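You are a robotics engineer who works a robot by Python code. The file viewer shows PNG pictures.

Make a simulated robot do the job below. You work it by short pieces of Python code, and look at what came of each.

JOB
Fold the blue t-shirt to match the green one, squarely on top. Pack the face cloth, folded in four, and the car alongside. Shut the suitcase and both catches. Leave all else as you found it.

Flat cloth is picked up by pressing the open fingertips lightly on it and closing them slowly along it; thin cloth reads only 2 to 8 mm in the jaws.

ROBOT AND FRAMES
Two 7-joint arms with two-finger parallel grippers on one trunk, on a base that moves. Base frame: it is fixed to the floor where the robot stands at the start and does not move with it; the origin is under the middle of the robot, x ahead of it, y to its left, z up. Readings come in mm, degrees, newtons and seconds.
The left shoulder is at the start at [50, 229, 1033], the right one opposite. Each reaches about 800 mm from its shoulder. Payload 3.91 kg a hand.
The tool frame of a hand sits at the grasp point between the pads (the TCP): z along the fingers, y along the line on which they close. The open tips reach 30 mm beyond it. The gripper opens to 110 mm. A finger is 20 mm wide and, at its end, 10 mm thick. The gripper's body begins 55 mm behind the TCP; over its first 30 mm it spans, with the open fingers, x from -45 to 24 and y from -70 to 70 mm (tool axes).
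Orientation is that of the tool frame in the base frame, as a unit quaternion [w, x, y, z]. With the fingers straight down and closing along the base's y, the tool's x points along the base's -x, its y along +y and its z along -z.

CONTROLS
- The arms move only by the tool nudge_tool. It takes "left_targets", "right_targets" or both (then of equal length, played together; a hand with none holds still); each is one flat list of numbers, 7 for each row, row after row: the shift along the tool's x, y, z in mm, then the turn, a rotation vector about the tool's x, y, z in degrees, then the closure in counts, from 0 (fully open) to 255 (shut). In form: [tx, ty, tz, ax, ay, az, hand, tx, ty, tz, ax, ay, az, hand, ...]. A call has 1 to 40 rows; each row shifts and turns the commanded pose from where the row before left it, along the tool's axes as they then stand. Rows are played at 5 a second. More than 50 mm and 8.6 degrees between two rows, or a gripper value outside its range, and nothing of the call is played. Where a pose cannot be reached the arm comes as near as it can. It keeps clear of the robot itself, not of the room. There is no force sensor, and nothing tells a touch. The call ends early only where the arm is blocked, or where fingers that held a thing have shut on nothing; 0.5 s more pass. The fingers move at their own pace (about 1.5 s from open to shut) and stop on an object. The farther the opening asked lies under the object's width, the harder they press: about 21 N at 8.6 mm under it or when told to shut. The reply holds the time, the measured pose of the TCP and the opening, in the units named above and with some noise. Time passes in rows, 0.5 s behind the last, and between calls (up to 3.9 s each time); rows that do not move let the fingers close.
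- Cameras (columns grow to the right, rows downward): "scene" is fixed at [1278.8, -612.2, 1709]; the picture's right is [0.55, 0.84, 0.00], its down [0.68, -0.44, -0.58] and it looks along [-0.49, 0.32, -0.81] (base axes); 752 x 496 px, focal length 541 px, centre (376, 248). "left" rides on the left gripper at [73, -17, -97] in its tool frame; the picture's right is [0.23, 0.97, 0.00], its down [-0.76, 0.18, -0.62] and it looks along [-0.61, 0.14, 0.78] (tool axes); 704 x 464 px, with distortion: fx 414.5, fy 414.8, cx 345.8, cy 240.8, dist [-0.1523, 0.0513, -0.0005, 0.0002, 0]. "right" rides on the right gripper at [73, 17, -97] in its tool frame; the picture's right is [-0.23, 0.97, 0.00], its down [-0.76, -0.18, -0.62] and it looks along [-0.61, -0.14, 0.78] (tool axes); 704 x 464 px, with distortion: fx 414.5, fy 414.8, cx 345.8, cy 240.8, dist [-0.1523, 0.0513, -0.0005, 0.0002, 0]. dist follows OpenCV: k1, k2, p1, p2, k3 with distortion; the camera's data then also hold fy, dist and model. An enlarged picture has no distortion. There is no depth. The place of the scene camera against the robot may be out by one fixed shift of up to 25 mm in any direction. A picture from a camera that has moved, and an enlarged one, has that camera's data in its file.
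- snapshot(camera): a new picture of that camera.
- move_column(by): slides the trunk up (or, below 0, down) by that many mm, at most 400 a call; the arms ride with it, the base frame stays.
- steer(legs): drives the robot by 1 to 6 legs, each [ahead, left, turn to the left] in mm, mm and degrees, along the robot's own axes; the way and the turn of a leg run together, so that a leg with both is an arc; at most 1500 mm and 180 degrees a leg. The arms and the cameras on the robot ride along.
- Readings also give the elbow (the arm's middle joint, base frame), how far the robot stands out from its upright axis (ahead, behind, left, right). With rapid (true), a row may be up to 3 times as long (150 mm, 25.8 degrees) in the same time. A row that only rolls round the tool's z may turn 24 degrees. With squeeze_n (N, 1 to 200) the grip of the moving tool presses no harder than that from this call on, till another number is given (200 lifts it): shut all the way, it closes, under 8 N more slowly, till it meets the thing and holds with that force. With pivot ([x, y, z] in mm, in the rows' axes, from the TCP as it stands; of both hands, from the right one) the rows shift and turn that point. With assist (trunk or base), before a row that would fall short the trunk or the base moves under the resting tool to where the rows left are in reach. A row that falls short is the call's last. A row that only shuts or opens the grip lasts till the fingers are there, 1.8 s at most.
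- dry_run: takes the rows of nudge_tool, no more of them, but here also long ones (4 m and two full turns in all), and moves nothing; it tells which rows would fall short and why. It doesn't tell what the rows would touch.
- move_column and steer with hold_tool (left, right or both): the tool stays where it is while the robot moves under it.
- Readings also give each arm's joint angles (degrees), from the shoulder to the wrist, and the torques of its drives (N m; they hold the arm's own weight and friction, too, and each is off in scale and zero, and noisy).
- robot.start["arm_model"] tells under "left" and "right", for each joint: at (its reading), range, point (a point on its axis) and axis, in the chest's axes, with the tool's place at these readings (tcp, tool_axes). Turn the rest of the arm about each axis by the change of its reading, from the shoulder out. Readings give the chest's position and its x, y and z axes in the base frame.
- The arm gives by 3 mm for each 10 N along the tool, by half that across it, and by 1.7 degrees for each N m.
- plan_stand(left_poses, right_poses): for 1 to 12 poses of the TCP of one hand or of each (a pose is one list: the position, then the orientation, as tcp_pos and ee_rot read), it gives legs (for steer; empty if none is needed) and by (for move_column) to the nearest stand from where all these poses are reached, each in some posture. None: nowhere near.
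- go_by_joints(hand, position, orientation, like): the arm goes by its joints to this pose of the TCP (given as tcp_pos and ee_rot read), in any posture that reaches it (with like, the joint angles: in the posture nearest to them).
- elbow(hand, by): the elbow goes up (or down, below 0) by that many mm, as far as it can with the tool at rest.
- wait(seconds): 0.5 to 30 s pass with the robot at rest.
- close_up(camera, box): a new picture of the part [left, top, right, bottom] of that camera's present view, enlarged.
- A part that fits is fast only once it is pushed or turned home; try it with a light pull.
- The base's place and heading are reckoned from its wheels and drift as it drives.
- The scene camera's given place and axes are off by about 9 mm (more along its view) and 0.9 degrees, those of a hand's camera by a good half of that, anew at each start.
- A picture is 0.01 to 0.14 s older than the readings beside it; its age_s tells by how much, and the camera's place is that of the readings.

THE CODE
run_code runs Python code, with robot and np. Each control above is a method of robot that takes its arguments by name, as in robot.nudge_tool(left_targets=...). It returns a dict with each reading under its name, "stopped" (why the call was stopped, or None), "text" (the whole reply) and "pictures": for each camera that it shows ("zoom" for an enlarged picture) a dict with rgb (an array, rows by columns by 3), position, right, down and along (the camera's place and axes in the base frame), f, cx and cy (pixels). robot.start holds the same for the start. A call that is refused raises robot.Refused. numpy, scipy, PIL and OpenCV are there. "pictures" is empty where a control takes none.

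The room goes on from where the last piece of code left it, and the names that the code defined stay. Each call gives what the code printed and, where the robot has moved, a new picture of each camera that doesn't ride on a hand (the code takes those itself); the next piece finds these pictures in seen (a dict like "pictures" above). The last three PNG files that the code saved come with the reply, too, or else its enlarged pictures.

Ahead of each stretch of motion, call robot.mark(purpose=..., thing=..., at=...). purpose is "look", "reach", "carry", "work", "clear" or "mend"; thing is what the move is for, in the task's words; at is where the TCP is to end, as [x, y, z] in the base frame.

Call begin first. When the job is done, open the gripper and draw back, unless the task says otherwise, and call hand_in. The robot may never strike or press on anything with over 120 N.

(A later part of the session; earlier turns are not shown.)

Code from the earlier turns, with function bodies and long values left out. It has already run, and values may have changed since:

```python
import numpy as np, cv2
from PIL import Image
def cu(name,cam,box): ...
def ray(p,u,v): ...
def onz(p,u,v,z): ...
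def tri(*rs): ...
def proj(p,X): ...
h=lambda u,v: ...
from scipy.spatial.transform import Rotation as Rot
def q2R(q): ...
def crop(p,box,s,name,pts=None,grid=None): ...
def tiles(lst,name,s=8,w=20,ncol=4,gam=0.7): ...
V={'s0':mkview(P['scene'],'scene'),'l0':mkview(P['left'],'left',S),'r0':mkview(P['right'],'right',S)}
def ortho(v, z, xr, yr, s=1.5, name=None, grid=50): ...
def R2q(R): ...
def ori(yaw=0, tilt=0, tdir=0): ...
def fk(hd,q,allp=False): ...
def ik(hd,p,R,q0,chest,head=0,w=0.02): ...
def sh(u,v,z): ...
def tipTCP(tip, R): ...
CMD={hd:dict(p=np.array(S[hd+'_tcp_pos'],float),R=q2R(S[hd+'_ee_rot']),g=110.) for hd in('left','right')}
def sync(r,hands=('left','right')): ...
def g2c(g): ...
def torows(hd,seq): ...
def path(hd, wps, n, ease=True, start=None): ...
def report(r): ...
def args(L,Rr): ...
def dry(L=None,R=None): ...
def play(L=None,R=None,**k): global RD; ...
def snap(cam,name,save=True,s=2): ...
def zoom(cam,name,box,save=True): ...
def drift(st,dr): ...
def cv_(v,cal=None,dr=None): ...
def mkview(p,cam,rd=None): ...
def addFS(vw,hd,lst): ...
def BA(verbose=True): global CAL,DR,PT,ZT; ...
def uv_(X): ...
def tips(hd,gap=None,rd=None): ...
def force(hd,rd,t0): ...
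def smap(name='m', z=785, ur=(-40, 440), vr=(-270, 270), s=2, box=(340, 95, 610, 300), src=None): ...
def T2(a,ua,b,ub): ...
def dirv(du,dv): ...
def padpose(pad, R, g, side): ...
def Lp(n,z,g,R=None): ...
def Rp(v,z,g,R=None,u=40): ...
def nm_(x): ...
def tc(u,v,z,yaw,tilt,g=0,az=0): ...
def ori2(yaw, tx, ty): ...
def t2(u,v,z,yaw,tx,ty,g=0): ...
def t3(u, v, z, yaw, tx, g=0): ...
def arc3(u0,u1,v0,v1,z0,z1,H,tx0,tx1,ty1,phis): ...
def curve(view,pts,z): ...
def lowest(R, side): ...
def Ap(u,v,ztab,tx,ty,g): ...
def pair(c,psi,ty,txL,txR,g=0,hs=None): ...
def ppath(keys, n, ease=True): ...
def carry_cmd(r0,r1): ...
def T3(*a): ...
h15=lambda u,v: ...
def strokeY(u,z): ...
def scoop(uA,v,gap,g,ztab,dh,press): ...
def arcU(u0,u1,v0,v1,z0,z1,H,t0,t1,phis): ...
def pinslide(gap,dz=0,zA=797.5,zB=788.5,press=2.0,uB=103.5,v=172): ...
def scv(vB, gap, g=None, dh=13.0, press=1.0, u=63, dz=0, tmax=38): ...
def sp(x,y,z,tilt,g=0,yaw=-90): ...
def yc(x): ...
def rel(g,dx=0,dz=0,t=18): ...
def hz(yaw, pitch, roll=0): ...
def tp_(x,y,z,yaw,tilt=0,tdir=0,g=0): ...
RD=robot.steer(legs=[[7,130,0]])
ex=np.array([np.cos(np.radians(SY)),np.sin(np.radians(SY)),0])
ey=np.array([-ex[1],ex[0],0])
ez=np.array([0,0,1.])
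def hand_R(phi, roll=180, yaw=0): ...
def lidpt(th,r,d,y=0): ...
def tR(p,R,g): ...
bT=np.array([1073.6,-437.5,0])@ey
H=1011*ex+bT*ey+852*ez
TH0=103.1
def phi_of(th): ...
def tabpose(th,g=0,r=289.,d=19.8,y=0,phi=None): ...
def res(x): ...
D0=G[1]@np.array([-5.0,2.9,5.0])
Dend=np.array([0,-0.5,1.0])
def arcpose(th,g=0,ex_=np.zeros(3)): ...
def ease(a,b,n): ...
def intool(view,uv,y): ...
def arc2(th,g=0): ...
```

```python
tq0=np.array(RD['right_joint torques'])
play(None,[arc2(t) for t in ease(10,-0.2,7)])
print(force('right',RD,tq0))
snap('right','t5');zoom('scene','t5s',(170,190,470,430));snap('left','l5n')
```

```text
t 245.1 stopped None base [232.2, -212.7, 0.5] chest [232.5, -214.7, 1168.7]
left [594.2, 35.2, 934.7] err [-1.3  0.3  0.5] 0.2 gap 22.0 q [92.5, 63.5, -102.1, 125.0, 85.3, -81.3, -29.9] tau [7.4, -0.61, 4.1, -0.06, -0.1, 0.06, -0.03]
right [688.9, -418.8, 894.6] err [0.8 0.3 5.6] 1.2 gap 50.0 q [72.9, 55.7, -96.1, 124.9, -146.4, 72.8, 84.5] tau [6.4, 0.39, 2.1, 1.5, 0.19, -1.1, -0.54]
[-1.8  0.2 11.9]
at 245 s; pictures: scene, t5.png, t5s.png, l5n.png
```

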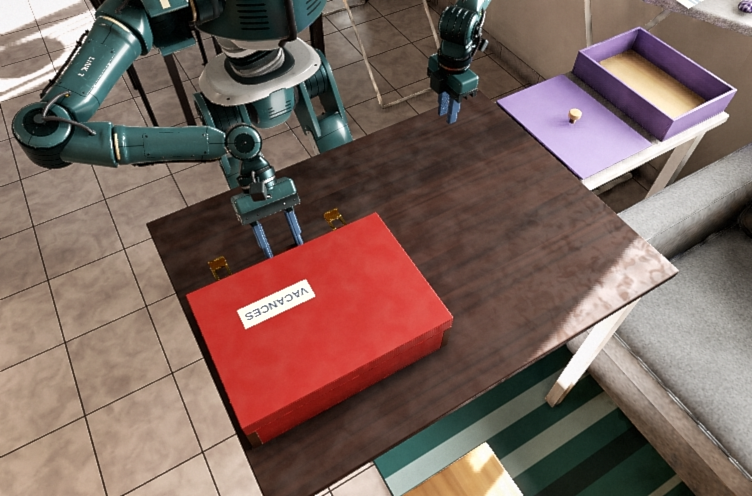

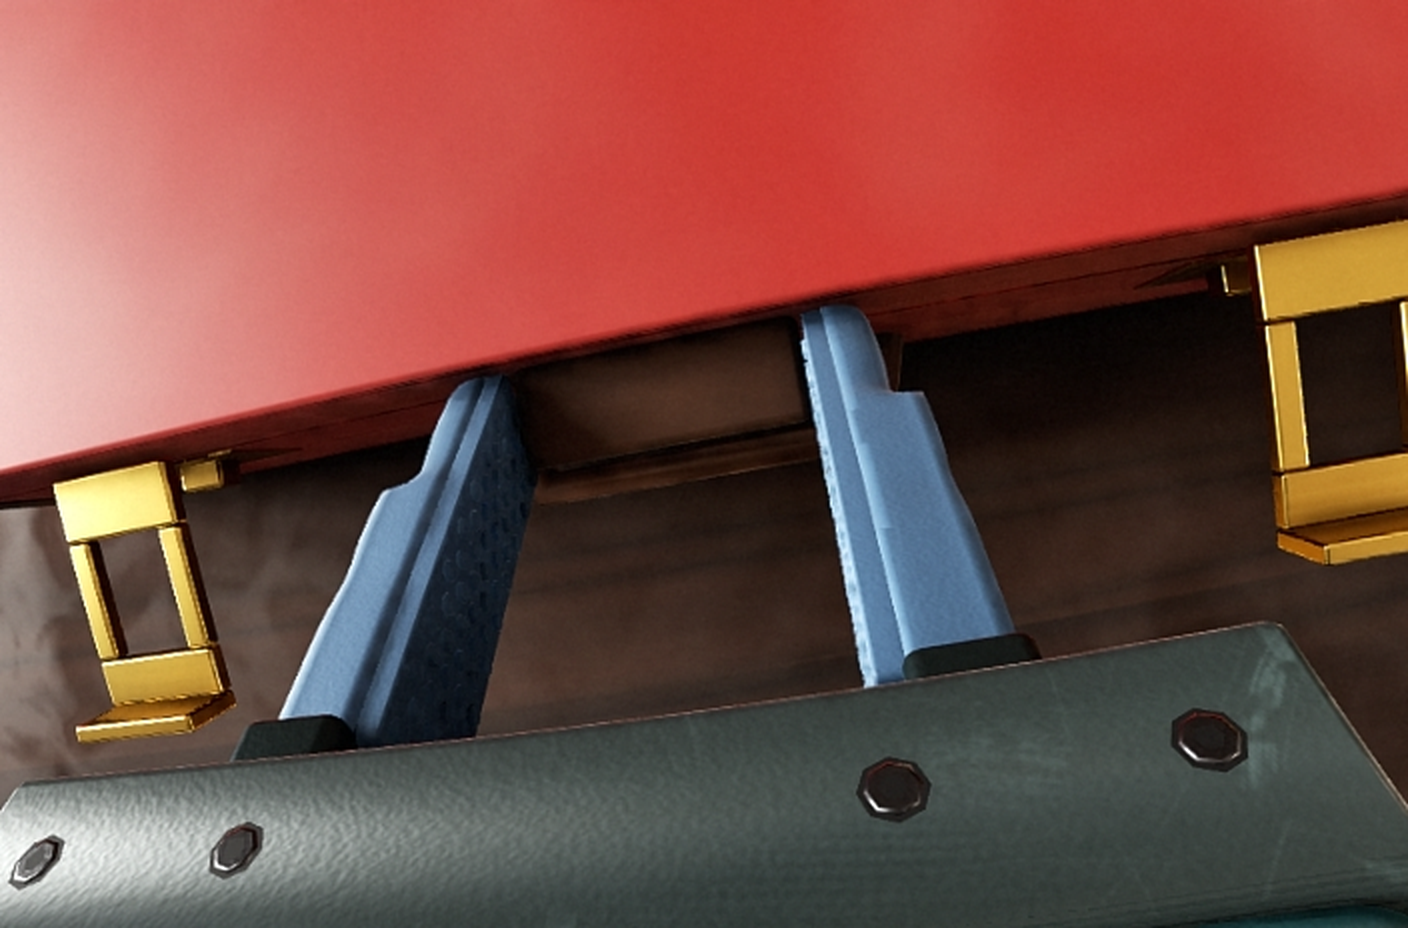

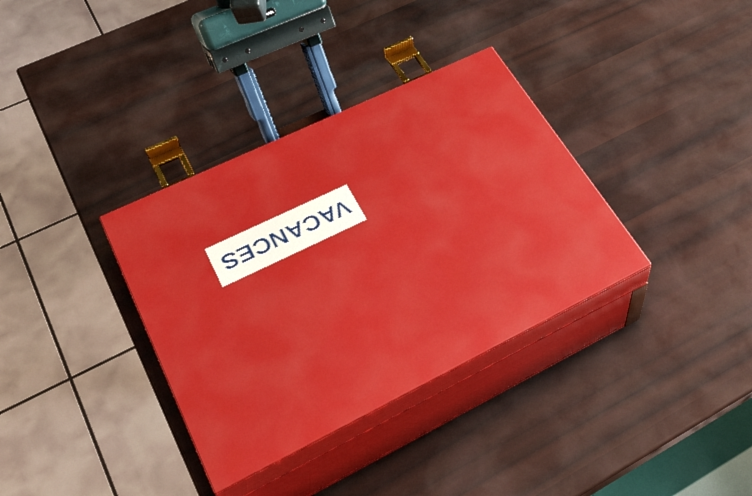

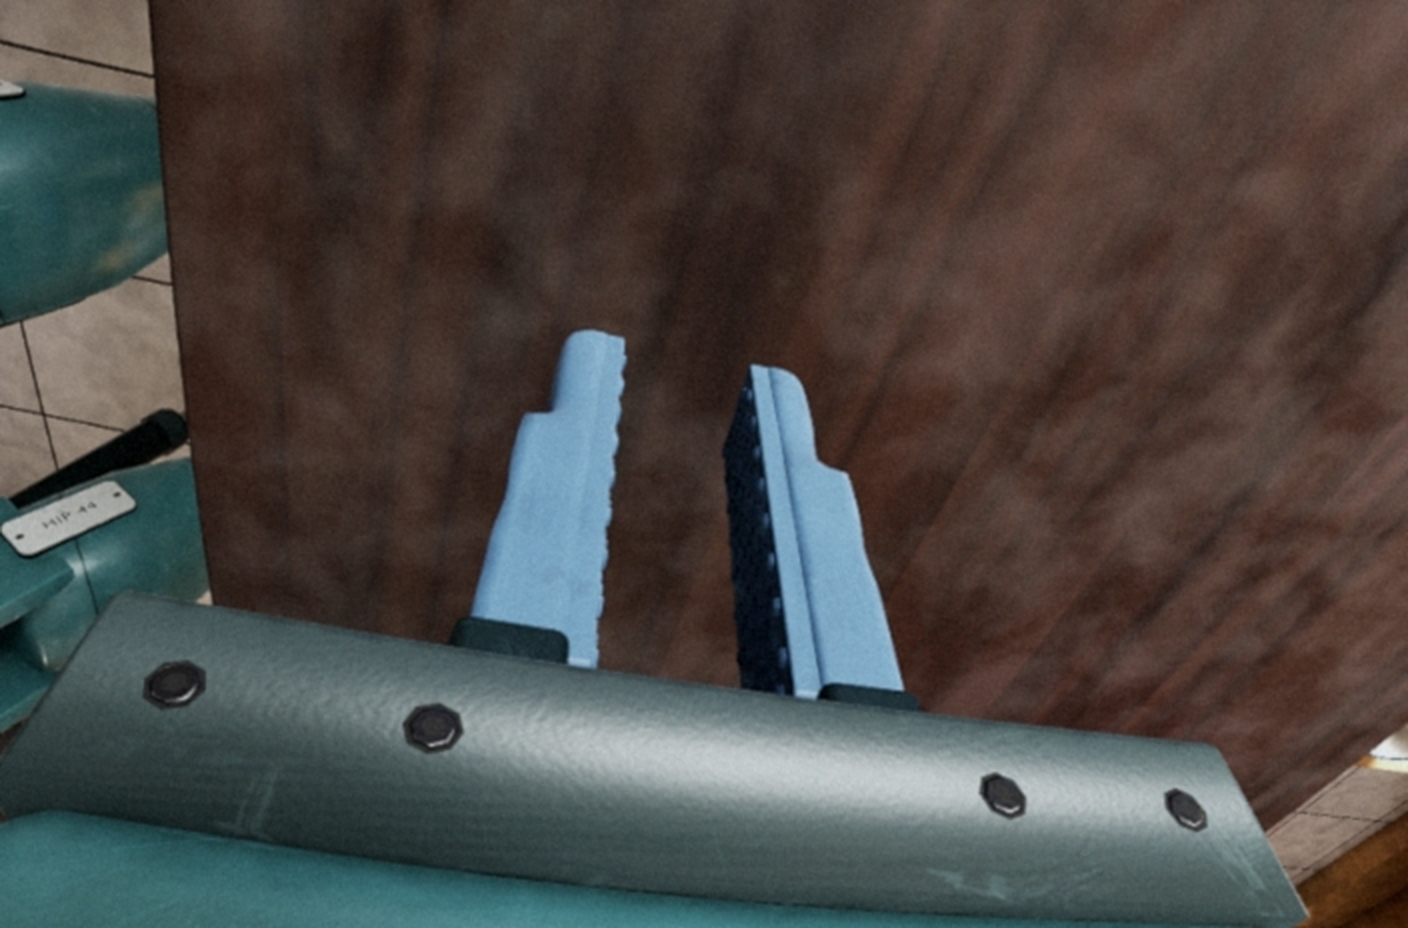

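```python
zoom('right','hL',(10,205,170,385));zoom('scene','hLs',(310,197,360,240));zoom('scene','hRs',(195,245,245,288))
zoom('right','hR',(560,90,704,300),save=False)
```

```text
at 245 s; pictures: hL.png, hLs.png, hRs.png
```

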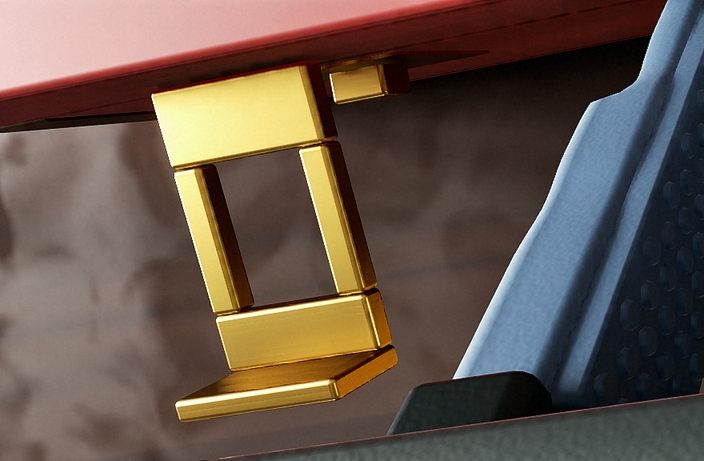

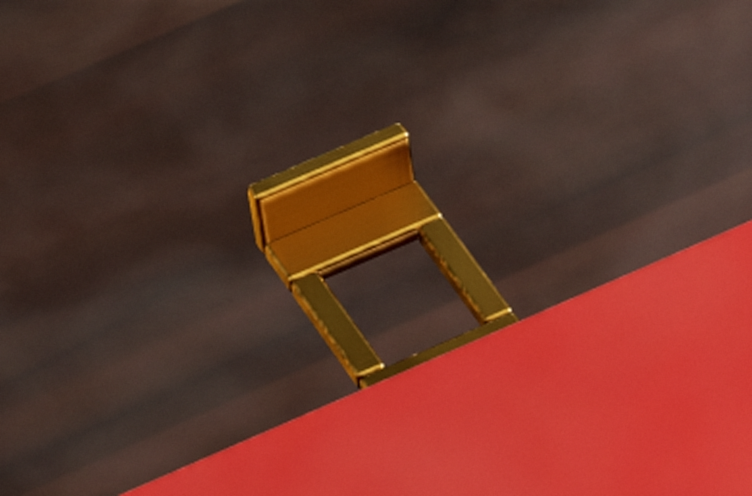

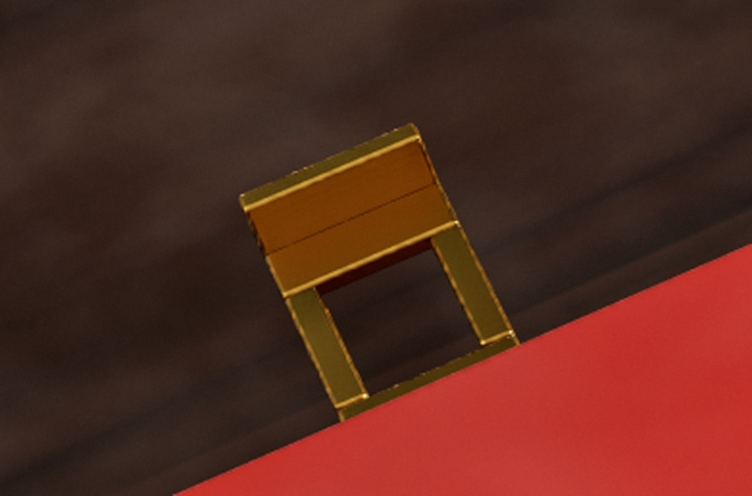

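```python
def cf(P): return np.array([P@ex,P@ey-bT,P[2]])
def t3c(*a):
    X,e=T3(*a);return cf(X),e
print('L lip top out L',t3c('hLs',(400,123),'hL',(179,421)))
print('L lip top out R',t3c('hLs',(248,186),'hL',(335,401)))
print('L lip top in L',t3c('hLs',(408,135),'hL',(175,402)))
print('L win out L',t3c('hLs',(441,215),'hL',(216,316)))
print('L win out R',t3c('hLs',(292,280),'hL',(366,291)))
print('L win in L',t3c('hLs',(513,310),'hL',(173,168)))
print('L win in R',t3c('hLs',(362,378),'hL',(323,141)))
wh=cv_(V['hL'])
for p in ((152,95),(305,66),(320,63)): print('root',cf(onz(wh,*p,869)))
print('R lip top out L',t3c('hRs',(414,124),'t5',h(1327,565)))
print('R win out L',t3c('hRs',(458,222),'t5',h(1283,473)))
print('R win in L',t3c('hRs',(514,333),'t5',h(1265,322)))
print('knobL',t3c('t4',h(303,527),'hL',(336,104)),t3c('t4',h(334,523),'hL',(386,95)))
print('knobR',t3c('t4',h(1150,376),'t5',h(1227,295)))
print('lid corners',[cf(onz(cv_(V['t5s']),*p,886)) for p in ((100,217),(492,46),(651,263))])
print(cf(np.array([713,-314,829.])),cf(np.array([703,-547,829.])),cf(H))
ortho(V['t5'],870,(630,740),(-600,-270),s=4,name='o1.png',grid=20)
Image.fromarray(V['ps2']['rgb'][200:330,570:704]).resize((1072,1040),Image.LANCZOS).save('k.png')
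```

```text
L lip top out L (array([678. , 131. , 878.6]), [0.0, 0.0])
L lip top out R (array([677.8, 101.9, 879.3]), [0.1, 0.1])
L lip top in L (array([681.1, 130.9, 878.7]), [0.0, 0.0])
L win out L (array([692.4, 130.7, 869.1]), [0.0, 0.0])
L win out R (array([692.4, 102. , 869.2]), [0.1, 0.1])
L win in L (array([718.3, 131.1, 871.1]), [0.0, 0.0])
L win in R (array([718.2, 102.4, 870.9]), [0.3, 0.3])
root [731.2 134.6 869. ]
root [730.8 105.  869. ]
root [730.8 102.2 869. ]
R lip top out L (array([ 674.1, -104.5,  873.6]), [2.7, 2.7])
R win out L (array([ 689.2, -104.4,  864.9]), [2.9, 2.9])
R win in L (array([ 715.6, -104.3,  867.6]), [2.9, 2.9])
knobL (array([726.2, 125. , 841. ]), [0.1, 0.1]) (array([726.1, 116.7, 837.6]), [0.3, 0.3])
knobR (array([ 725.5, -112.4,  835.9]), [0.0, 0.0])
lid corners [array([ 728.1, -192.4,  886. ]), array([732.3, 189.2, 886. ]), array([998.3, 187.5, 886. ])]
[727.5 105.7 829. ] [ 728.9 -127.5  829. ] [1011.   -0.  852.]
at 245 s; pictures: o1.png, k.png
```

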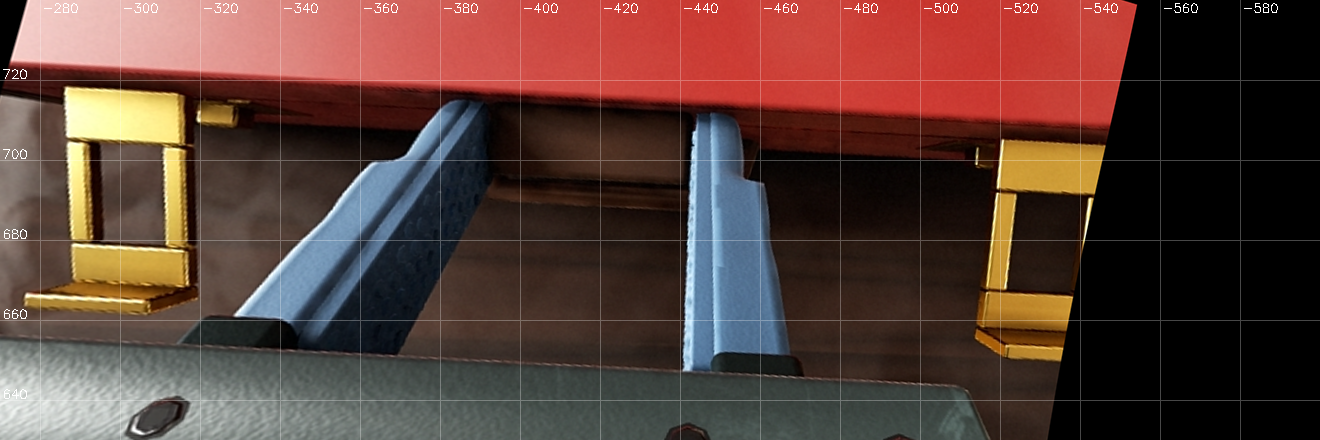

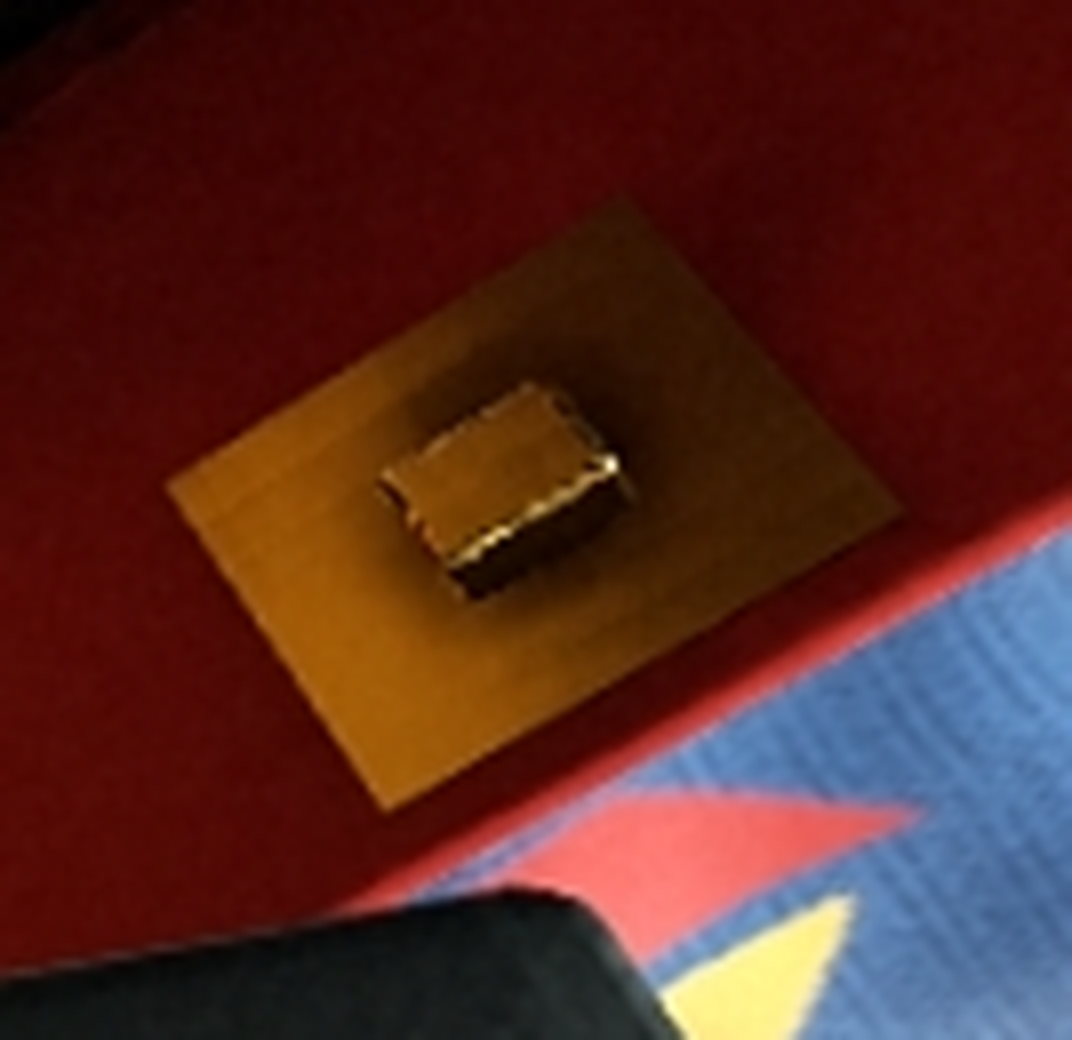

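```python
def cp(a,b,z): return a*ex+(b+bT)*ey+z*ez
HA,HZ=731.,870.
def lip(al,r,o=12.):
    s,c=np.sin(np.radians(al)),np.cos(np.radians(al));return np.array([HA-r*c-o*s,HZ-r*s+o*c])
def hphi(al): return 62-(62-40)*np.clip(al/90,0,1)
def hpose(al,b,back=0,da=0,dz=0,g=0):
    ph=hphi(al);n=np.array([np.cos(np.radians(ph)),-np.sin(np.radians(ph))])
    c=lip(al,51);s=min(lip(al,49.5)@n,lip(al,52.5)@n);c=c+n*(s-c@n-back)
    R=hand_R(ph);return (cp(c[0]+da,b,c[1]+dz)-R@np.array([0,0,29.5]),R,g)
ch=np.array(RD['chest position'])
for b in (116.5,-118):
    q=np.array(RD['right_joint angles'])
    for al in (4,30,60,90):
        p,R,g=hpose(al,b);o=ik('right',p,R,q,ch,.5);q=o[0];print(b,al,cf(p+R@np.array([0,0,29.5])),o[:3])
print(cf(tips('right').mean(0)))
```

```text
116.5 4 [679.  116.5 879. ] (array([  73.8,   33.5,  -93.4,  123. , -137. ,   89.2,   94.6]), 0.0, 0.0)
116.5 30 [680.8 116.5 855. ] (array([  70.4,   32.9,  -98.3,  123.3, -149.4,   88.5,   98.8]), 0.0, 0.0)
116.5 60 [694.8 116.5 832.2] (array([  67.7,   31.7, -103.6,  120.4, -162. ,   86.7,  102.7]), 0.0, 0.0)
116.5 90 [718.3 116.5 819.6] (array([  86.5,   20.3, -130. ,  115.6, -162. ,   79.9,  127.1]), 0.0, 0.0)
-118 4 [ 679. -118.  879.] (array([  74.8,   80.9,  -95.6,  130.1, -132.3,   61. ,   64.6]), 0.0, 0.0)
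-118 30 [ 680.8 -118.   855. ] (array([  69.1,   80.9,  -98.6,  130.5, -148.6,   55.3,   74.1]), 0.0, 0.0)
-118 60 [ 694.8 -118.   832.2] (array([  -0.3,   69.1,  -29. ,  127.3, -162. ,   56.6,   62.8]), 0.1, 0.1)
-118 90 [ 718.3 -118.   819.6] (array([ -12.7,   13. ,   11.9,  122. , -162. ,   61.1,   -0.8]), 2.3, 1.7)
[725.8  -0.2 871. ]
at 245 s; pictures: none, as the robot has not moved
```

```python
def hphi(al): return 62-(62-52)*np.clip(al/90,0,1)
for b in (116.5,-118):
    q=np.array(RD['right_joint angles'])
    for al in (4,30,60,90):
        p,R,g=hpose(al,b);o=ik('right',p,R,q,ch,.5);q=o[0];print(b,al,cf(p+R@np.array([0,0,29.5])),o[:3])
def cpose(a,b,z,ph,g):
    R=hand_R(ph);return (cp(a,b,z)-R@np.array([0,0,29.5]),R,g)
c=CMD['right']
relT=[(c['p']+np.array([0,0,4.]),c['R'],58),(c['p']+np.array([-1,0,5.]),c['R'],62)]
W=[cpose(706,4,896,57,58)+(0.25,),cpose(684,60,908,60,24)+(0.6,),cpose(672,112,899,62,0)+(0.88,),hpose(4,116.5,back=9)+(1.0,)]
goL=path('right',W,10,start=relT[-1])
arcL=[hpose(a,116.5) for a in np.r_[4,ease(4,76,9)]]
dry(None,relT+goL+arcL+[hpose(90,116.5)])
for r_ in goL: print(cf(r_[0]+r_[1]@np.array([-9.5,0,29.5])),r_[2])
```

```text
116.5 4 [679.  116.5 879. ] (array([  73.9,   33.5,  -93.3,  122.7, -136.3,   89.1,   94.3]), 0.0, 0.0)
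116.5 30 [680.8 116.5 854.9] (array([  71.2,   33.1,  -96.6,  121.9, -143.7,   87.3,   96.4]), 0.0, 0.0)
116.5 60 [694.7 116.5 832.4] (array([  69. ,   32.4,  -99.3,  118.5, -150.6,   84.3,   97.5]), 0.0, 0.0)
116.5 90 [718.3 116.5 819.9] (array([  68. ,   31.7, -100.7,  114. , -155.2,   80.9,   97.5]), 0.0, 0.0)
-118 4 [ 679. -118.  879.] (array([  74.9,   80.7,  -95.4,  129.8, -131.4,   61.3,   64.1]), 0.0, 0.0)
-118 30 [ 680.8 -118.   854.9] (array([  70.9,   79.9,  -97.7,  128.9, -140.8,   57.1,   69.4]), 0.0, 0.0)
-118 60 [ 694.7 -118.   832.4] (array([  67.3,   77.3,  -99.1,  125.4, -149.7,   53.2,   74.8]), 0.0, 0.0)
-118 90 [ 718.3 -118.   819.9] (array([  65.2,   74.1,  -99.1,  120.7, -155.5,   50.4,   78.3]), 0.0, 0.0)
right_targets 23 max step 26.8 1.6
every row is in reach
[710.9  -0.3 873.1] 60.94380345866255
[704.6   1.2 883.1] 59.55246117974981
[697.5   4.3 891.3] 57.24730622867834
[689.6  17.2 897.3] 45.81137144848099
[681.5  40.8 902. ] 33.71428571428571
[674.5  64.5 903.1] 21.897529394197445
[668.1  90.6 900.6] 11.806998705788017
[664.1 109.2 896.2] 2.8261008227688613
[664.2 114.8 890.2] 0.0
[666.4 116.5 882.3] 0.0
at 245 s; pictures: scene
```

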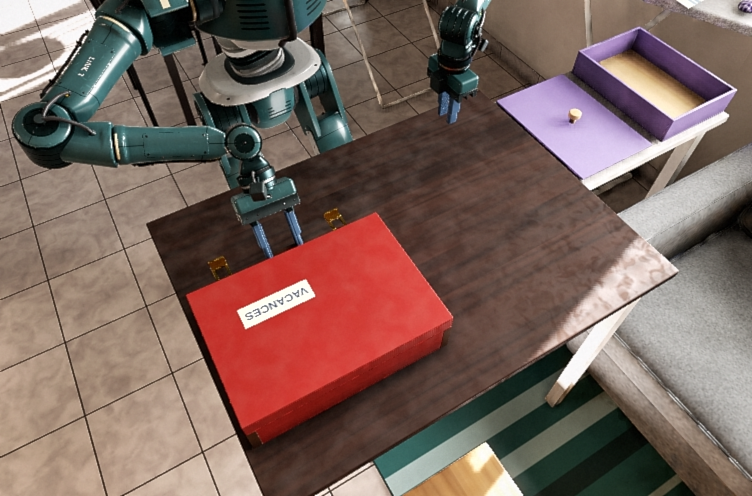

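```python
robot.mark(purpose='reach',thing='left catch',at=[float(x) for x in hpose(4,116.5)[0]])
play(None,relT+goL,squeeze_n=200)
tq0=np.array(RD['right_joint torques'])
snap('right','h0');zoom('scene','h0s',(300,180,375,245))
```

```text
t 247.9 stopped None base [232.2, -212.7, 0.5] chest [233.3, -214.6, 1168.5]
left [594.9, 35.3, 934.2] err [-0.6  0.4  0. ] 0.1 gap 22.0 q [92.6, 63.5, -102.1, 125.0, 85.3, -81.3, -29.9] tau [7.88, -0.39, 4.17, 0.03, -0.01, -0.03, -0.03]
right [647.6, -299.4, 914.0] err [0.8 0.6 1.2] 0.5 gap 0.0 q [76.2, 33.7, -94.1, 124.3, -134.6, 89.1, 95.4] tau [11.79, 0.66, 4.36, 2.28, -0.75, -0.07, 0.1]
at 248 s; pictures: scene, h0.png, h0s.png
```

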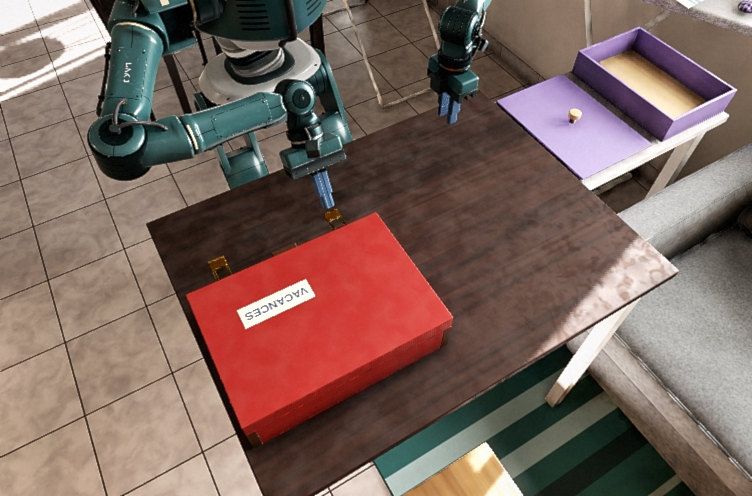

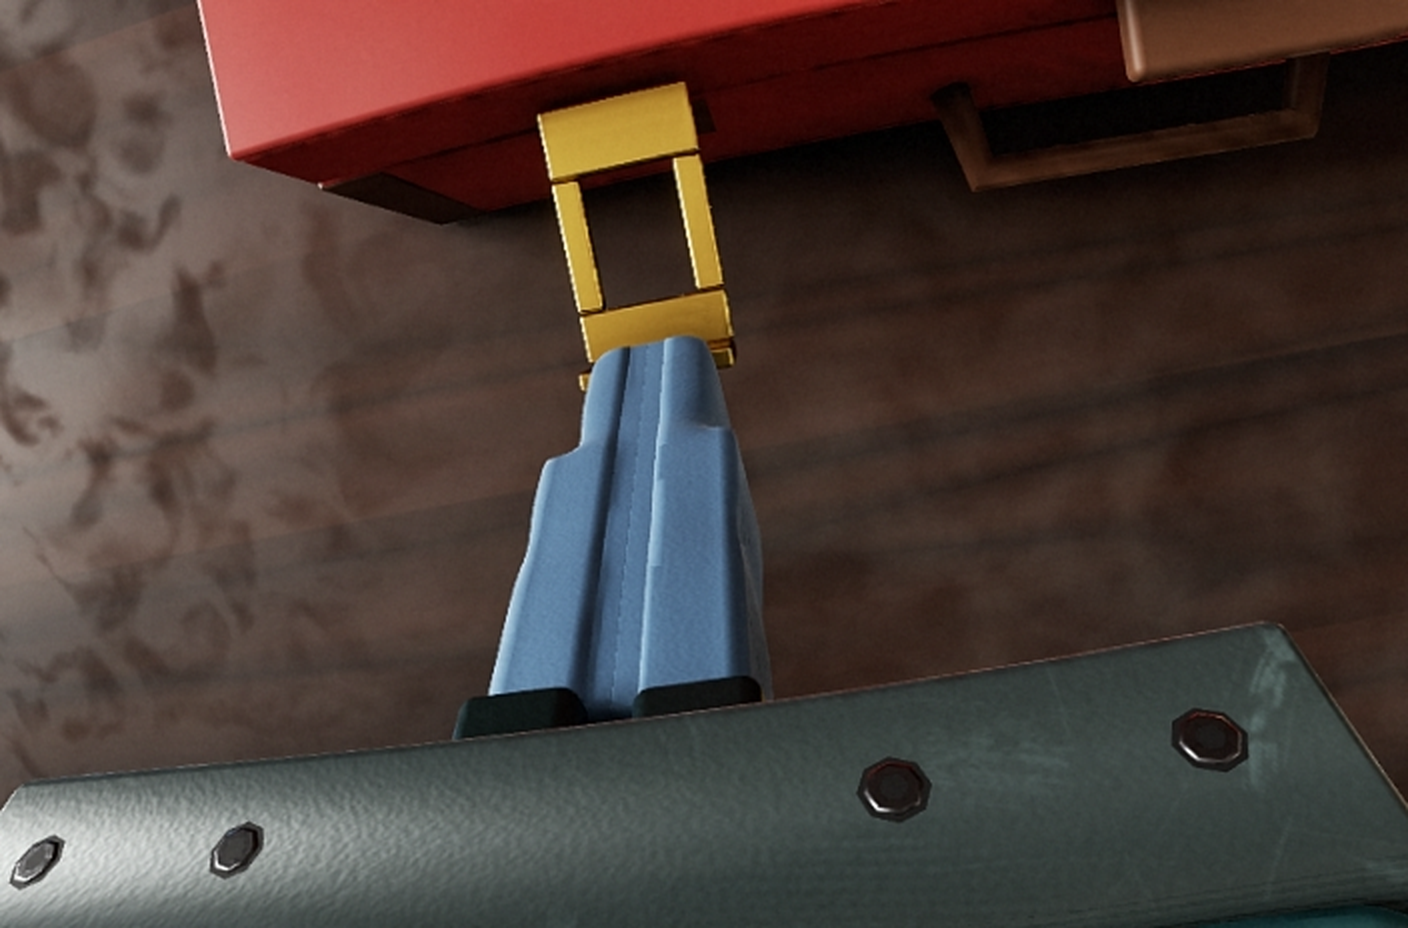

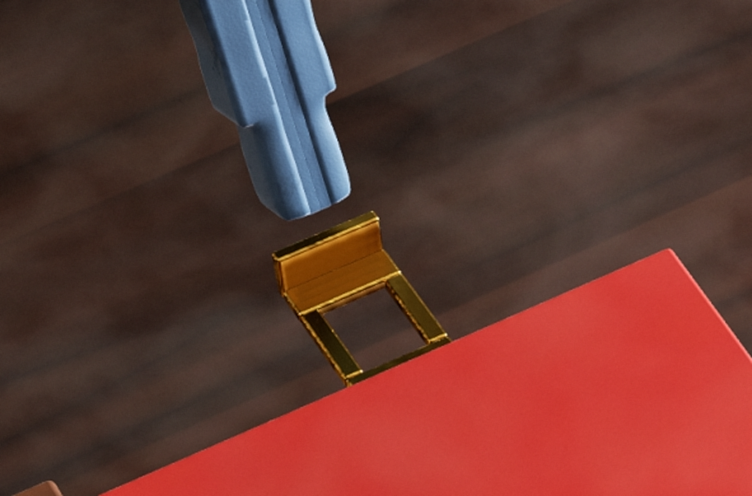

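```python
print('win out L',t3c('h0s',(400,271),'h0',h(582,316)),t3c('hL',(216,316),'h0',h(582,316)))
print('win out R',t3c('h0s',(300,315),'h0',h(724,287)),t3c('hL',(366,291),'h0',h(724,287)))
print('root',t3c('hL',(152,95),'h0',h(538,115)),t3c('hL',(305,66),'h0',h(684,82)))
print('lip',t3c('h0s',(374,211),'h0',h(581,389)),t3c('hL',(179,421),'h0',h(581,389)))
T=tips('right');print([cf(x) for x in T]);print(proj(cv_(V['h0s']),T))
```

```text
win out L (array([690.1, 133.5, 866.6]), [1.8, 1.8]) (array([691.1, 136.2, 863.8]), [0.7, 0.7])
win out R (array([689.9, 104.8, 865.6]), [2.1, 2.1]) (array([691.2, 107.1, 863. ]), [0.5, 0.5])
root (array([730.9, 136.4, 867. ]), [0.6, 0.6]) (array([730.7, 107.3, 866.1]), [0.5, 0.5])
lip (array([676.2, 133.9, 876.5]), [1.9, 1.9]) (array([676.5, 136.6, 873.7]), [0.2, 0.2])
[array([683.7, 117.4, 892.9]), array([667. , 117.3, 883.8]), array([683.7, 117.4, 892.9]), array([667. , 117.3, 883.8])]
[[332.6 210.7]
 [305.4 190.5]
 [332.6 210.7]
 [305.4 190.5]]
at 248 s; pictures: none, as the robot has not moved
```

```python
HA,HZ=730.,867.;bL=119.
robot.mark(purpose='work',thing='left catch',at=[float(x) for x in hpose(90,bL)[0]])
arcL=[hpose(4,bL,back=3)]+[hpose(a,bL) for a in np.linspace(4,76,10)[1:]]
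play(None,arcL)
print(force('right',RD,tq0))
snap('right','h1');zoom('scene','h1s',(305,190,380,255))
```

```text
t 250.5 stopped None base [232.2, -212.7, 0.5] chest [233.7, -214.4, 1167.8]
left [594.8, 35.2, 934.3] err [-0.7  0.3  0.1] 0.1 gap 22.0 q [92.7, 63.5, -102.0, 125.0, 85.4, -81.4, -29.9] tau [7.82, -0.31, 4.14, 0.12, -0.02, -0.05, -0.03]
right [674.6, -297.8, 846.1] err [0.5 1.  1.2] 0.6 gap 0.0 q [70.0, 31.4, -102.5, 116.3, -153.3, 81.7, 99.5] tau [12.76, 0.84, 4.53, 2.35, -0.7, -0.03, -0.02]
[ 0.2  0.7 -1.9]
at 251 s; pictures: scene, h1.png, h1s.png
```

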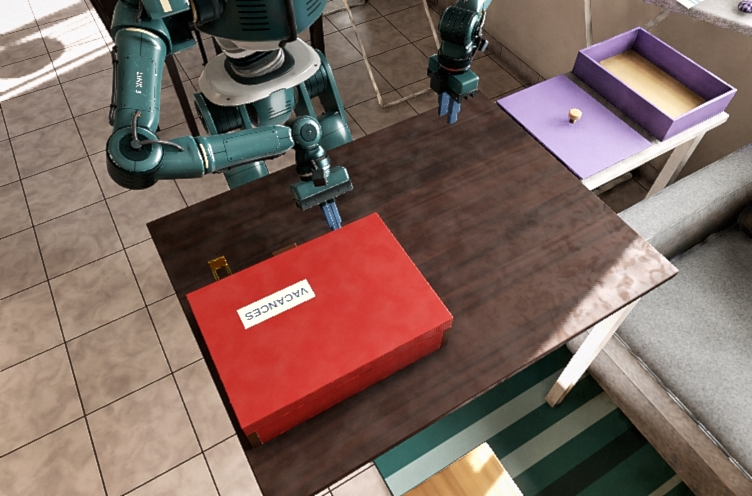

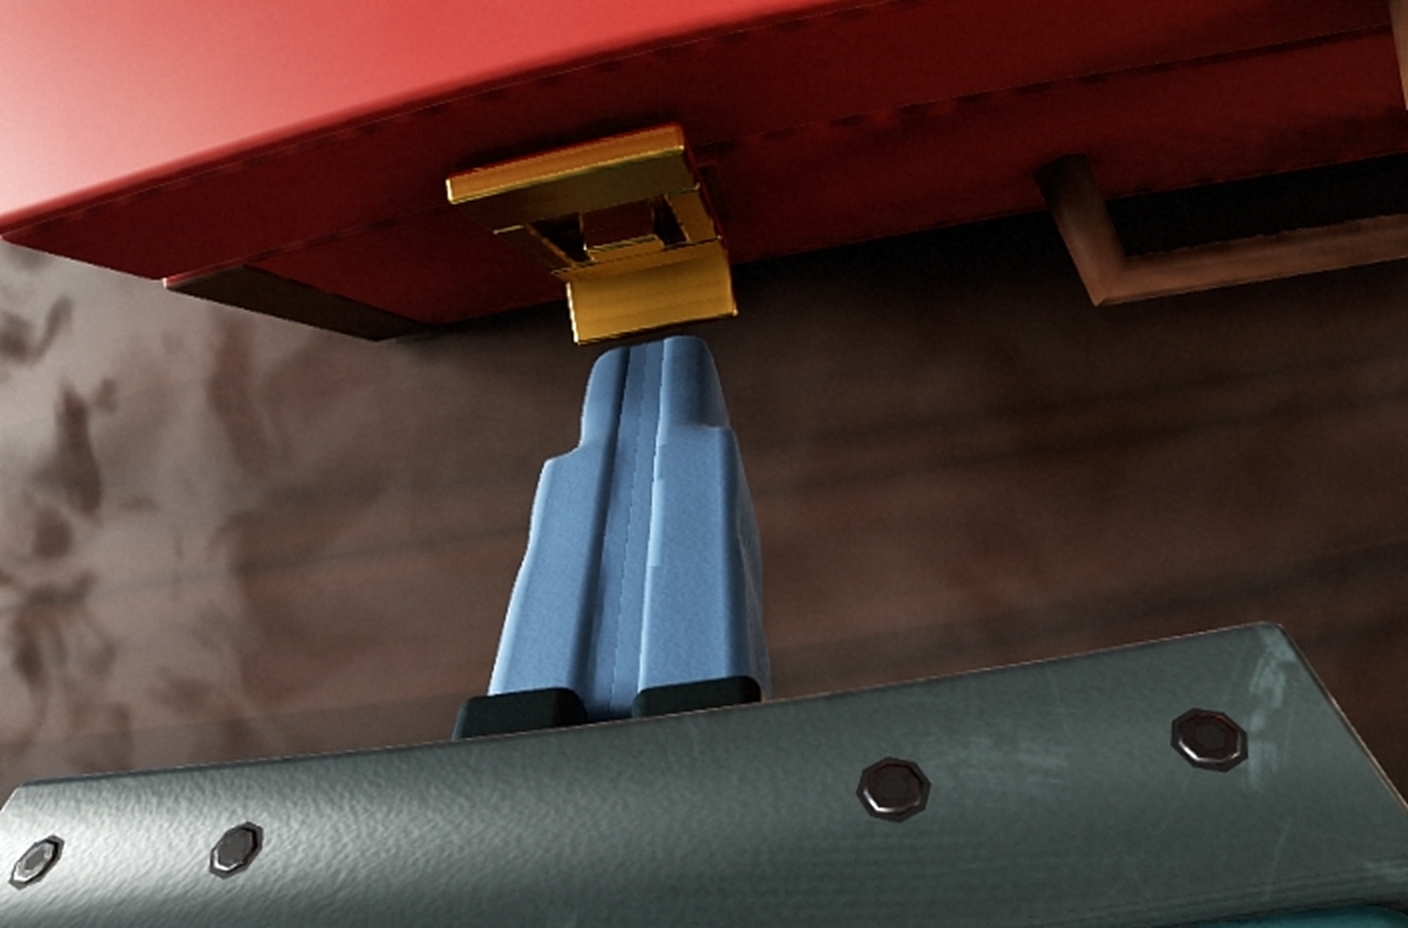

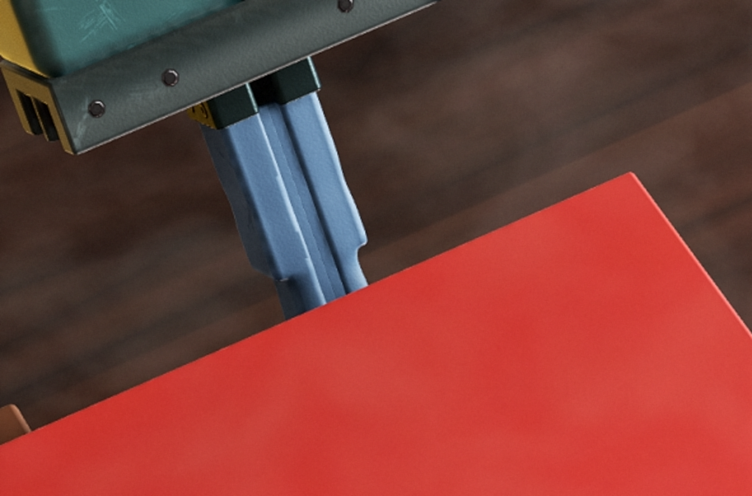

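```python
v=zoom('right','h1z',(205,45,395,185),save=False)
Image.fromarray((np.clip(v['rgb']/255.,0,1)**0.7*255).astype(np.uint8)).resize((v['rgb'].shape[1]*2,v['rgb'].shape[0]*2),Image.LANCZOS).save('h1z.png')
def onb(view,uv,b):
    w=cv_(V[view]);o,dv=ray(w,*uv);t=((b+bT)-o@ey)/(dv@ey);return cf(o+t*dv)
def lenfit(view,uvL,uvR,wd=29.):
    # two ends of an edge along the case's width, of known length
    w=cv_(V[view]);o,d1=ray(w,*uvL);_,d2=ray(w,*uvR)
    s=np.linalg.lstsq(np.c_[d1,-d2],ey*wd,rcond=None)[0];return cf((o+s[0]*d1+o+s[1]*d2)/2)
print('open: root',lenfit('h0',h(538,115),h(684,82)),'win out',lenfit('h0',h(582,316),h(724,287)))
print('root',lenfit('h1',h(449,201),h(685,147)),'win in',lenfit('h1',h(496,233),h(698,186)),'win out',lenfit('h1',h(553,273),h(722,236)),'lip',lenfit('h1',h(578,344),h(736,313)))
```

```text
open: root [729.9 121.6 867.7] win out [690.5 121.4 864.4]
root [726.5 120.6 869.9] win in [727.4 121.4 852.7] win out [726.8 121.  828.5] lip [716.1 121.6 817.4]
at 251 s; pictures: h1z.png
```

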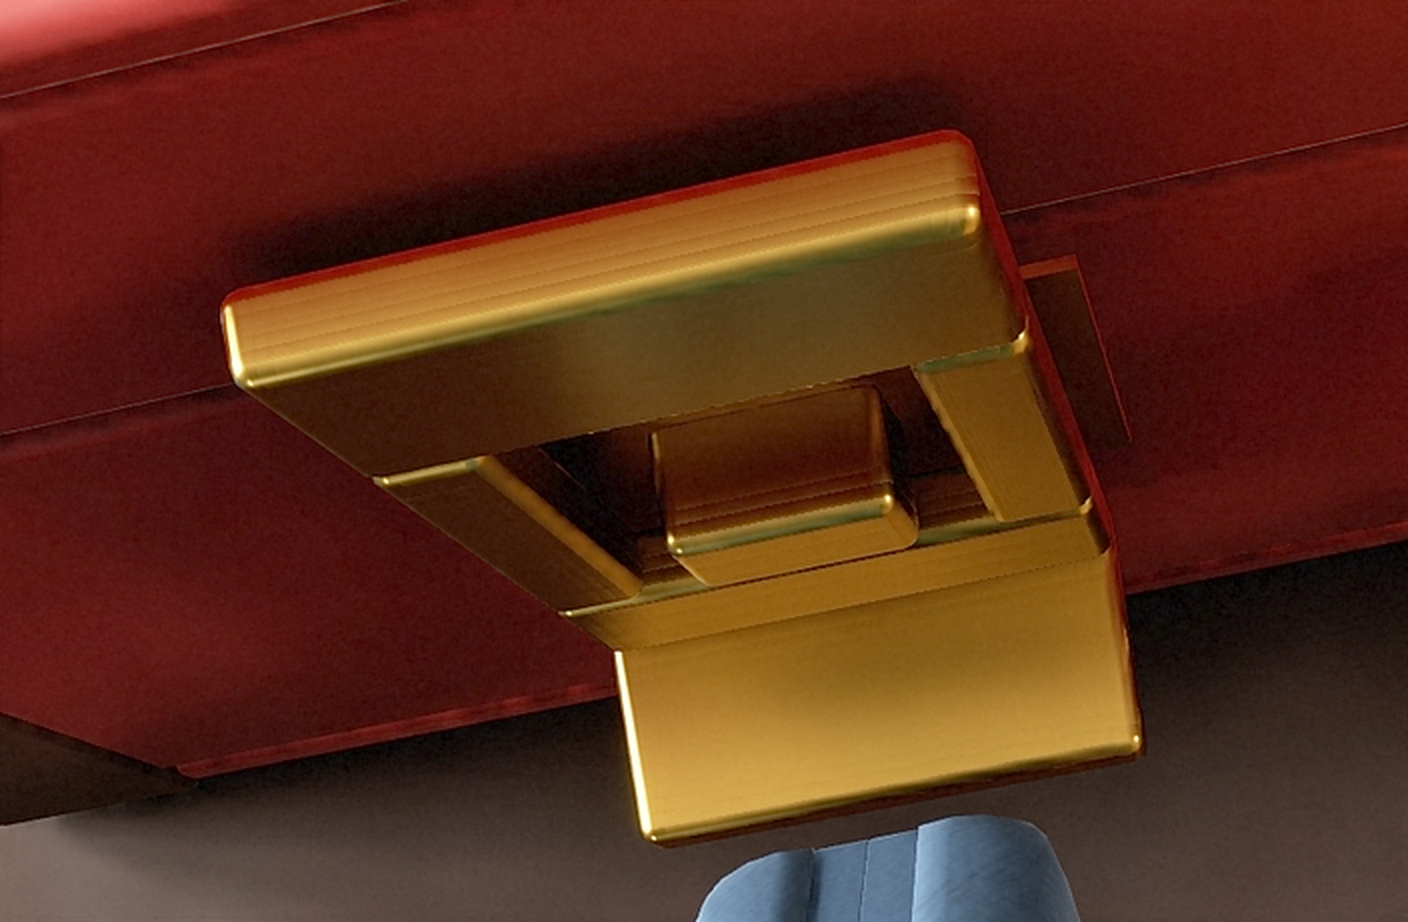

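```python
tq1=np.array(RD['right_joint torques'])
play(None,[hpose(83,bL),hpose(88,bL),hpose(90,bL,da=0.8)])
print(force('right',RD,tq1))
snap('right','h2')
```

```text
t 251.3 stopped None base [232.1, -212.7, 0.5] chest [232.6, -214.7, 1168.0]
left [594.2, 35.1, 934.8] err [-1.3  0.2  0.6] 0.2 gap 22.0 q [92.6, 63.5, -102.0, 125.0, 85.4, -81.4, -29.9] tau [7.38, -0.73, 4.1, 0.04, -0.06, -0.01, -0.03]
right [684.0, -298.0, 842.4] err [-2.1  1.4  2.2] 0.5 gap 0.0 q [69.6, 31.0, -102.7, 114.3, -154.6, 80.4, 99.1] tau [13.26, 0.61, 4.5, -0.4, -2.12, -0.28, 0.08]
[-9.9 -3.4  7. ]
at 251 s; pictures: scene, h2.png
```

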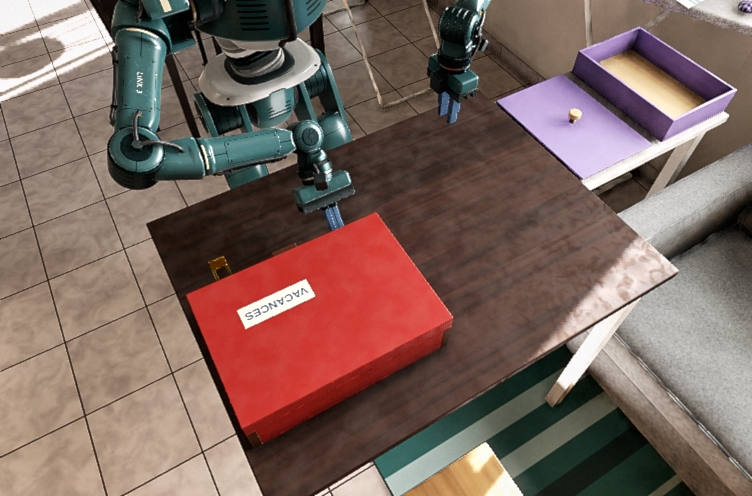

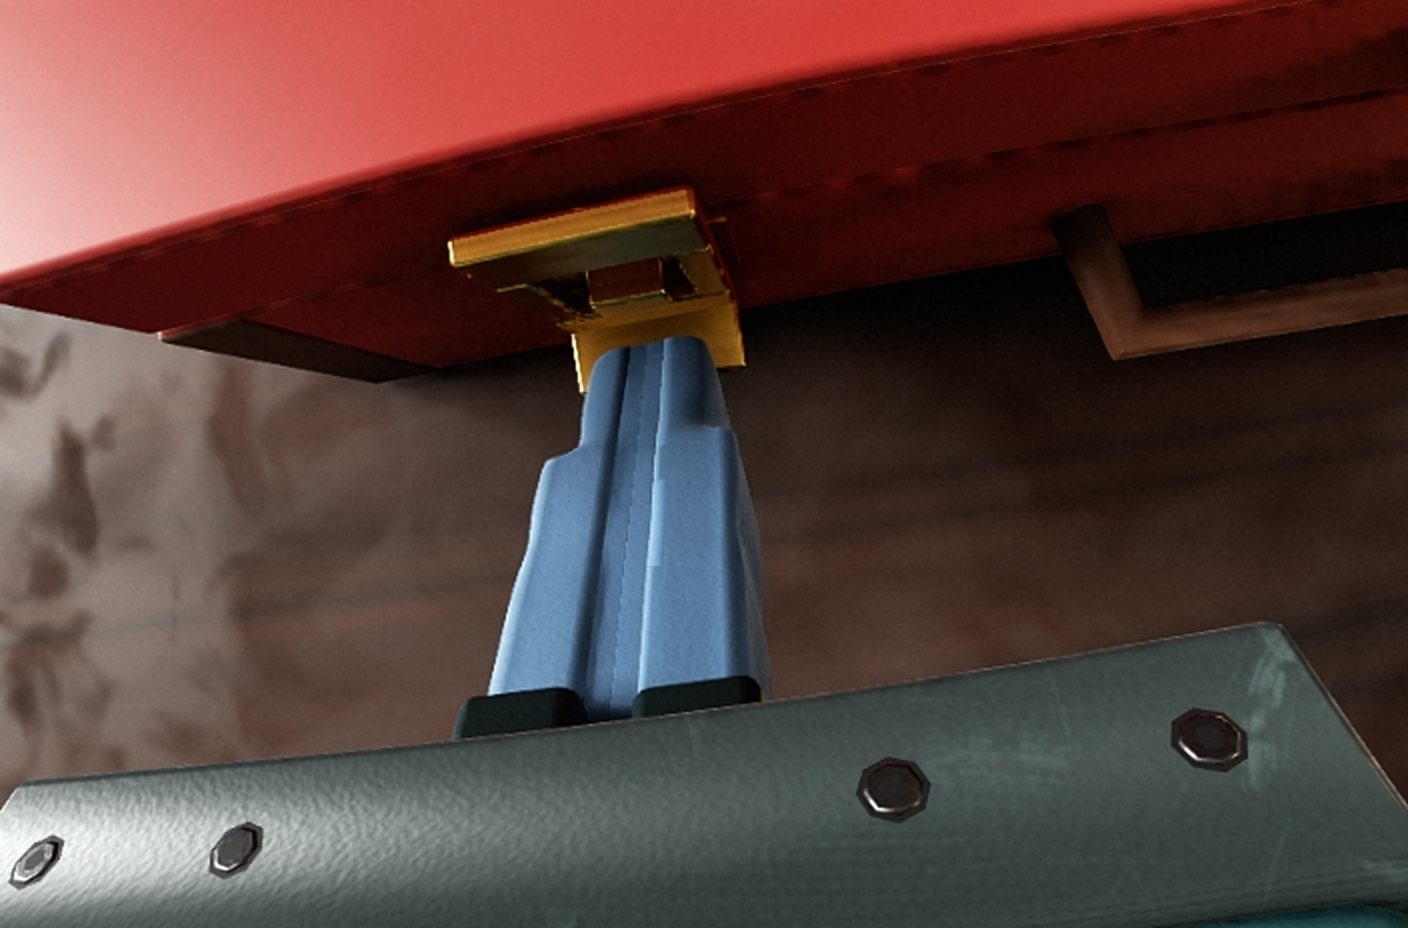

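```python
print('after press',lenfit('h2',h(452,264),h(694,212)),lenfit('h2',h(583,393),h(746,364)))
bR=-117.
W=[cpose(699,116,840,54,0)+(0.12,),cpose(676,50,878,58,0)+(0.38,),cpose(667,-60,900,61,0)+(0.72,),cpose(669,-112,897,62,0)+(0.92,),hpose(4,bR,back=11)+(1.0,)]
goR=path('right',W,13)
for r_ in goR: print(cf(r_[0]+r_[1]@np.array([-9.5,0,29.5])),cf(r_[0]+r_[1]@np.array([9.5,0,29.5])))
dry(None,goR)
robot.mark(purpose='reach',thing='right catch',at=[float(x) for x in hpose(4,bR)[0]])
play(None,goR)
tq0=np.array(RD['right_joint torques'])
snap('right','h3');zoom('scene','h3s',(185,225,260,290))
```

```text
after press [727.1 121.  868.4] [716.3 121.4 817.8]
[702.  118.2 821.1] [717.2 118.2 832.6]
[692.6 116.3 832.7] [707.9 116.3 844. ]
[683.8 108.1 845.3] [699.4 108.1 856.2]
[675.7  85.9 858.8] [691.5  85.9 869.3]
[669.2  56.9 870.6] [685.2  56.9 880.8]
[664.7  28.2 879.7] [680.9  28.2 889.6]
[661.   -4.3 888. ] [677.4  -4.3 897.7]
[658.9 -36.4 893.8] [675.4 -36.4 903.2]
[658.8 -64.  895.4] [675.5 -64.  904.6]
[659.8 -89.7 894.7] [676.5 -89.7 903.8]
[ 660.5 -107.8  893.3] [ 677.2 -107.8  902.3]
[ 661.6 -114.7  889.7] [ 678.3 -114.7  898.7]
[ 664.4 -117.   881.1] [ 681.1 -117.   890.2]
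right_targets 13 max step 33.7 1.4
every row is in reach
t 254.3 stopped None base [232.2, -212.7, 0.5] chest [233.7, -214.9, 1167.8]
left [594.9, 35.3, 934.3] err [-0.6  0.4  0.1] 0.2 gap 22.0 q [92.6, 63.5, -102.0, 125.0, 85.4, -81.4, -29.9] tau [7.75, -0.98, 4.1, 0.1, 0.01, -0.07, -0.03]
right [635.1, -532.7, 911.5] err [ 1.7  0.4 -0.1] 0.5 gap 0.0 q [76.5, 82.0, -95.9, 131.5, -130.2, 61.9, 63.5] tau [7.31, 1.81, 4.19, 1.56, -0.58, -0.19, 0.09]
at 254 s; pictures: scene, h3.png, h3s.png
```

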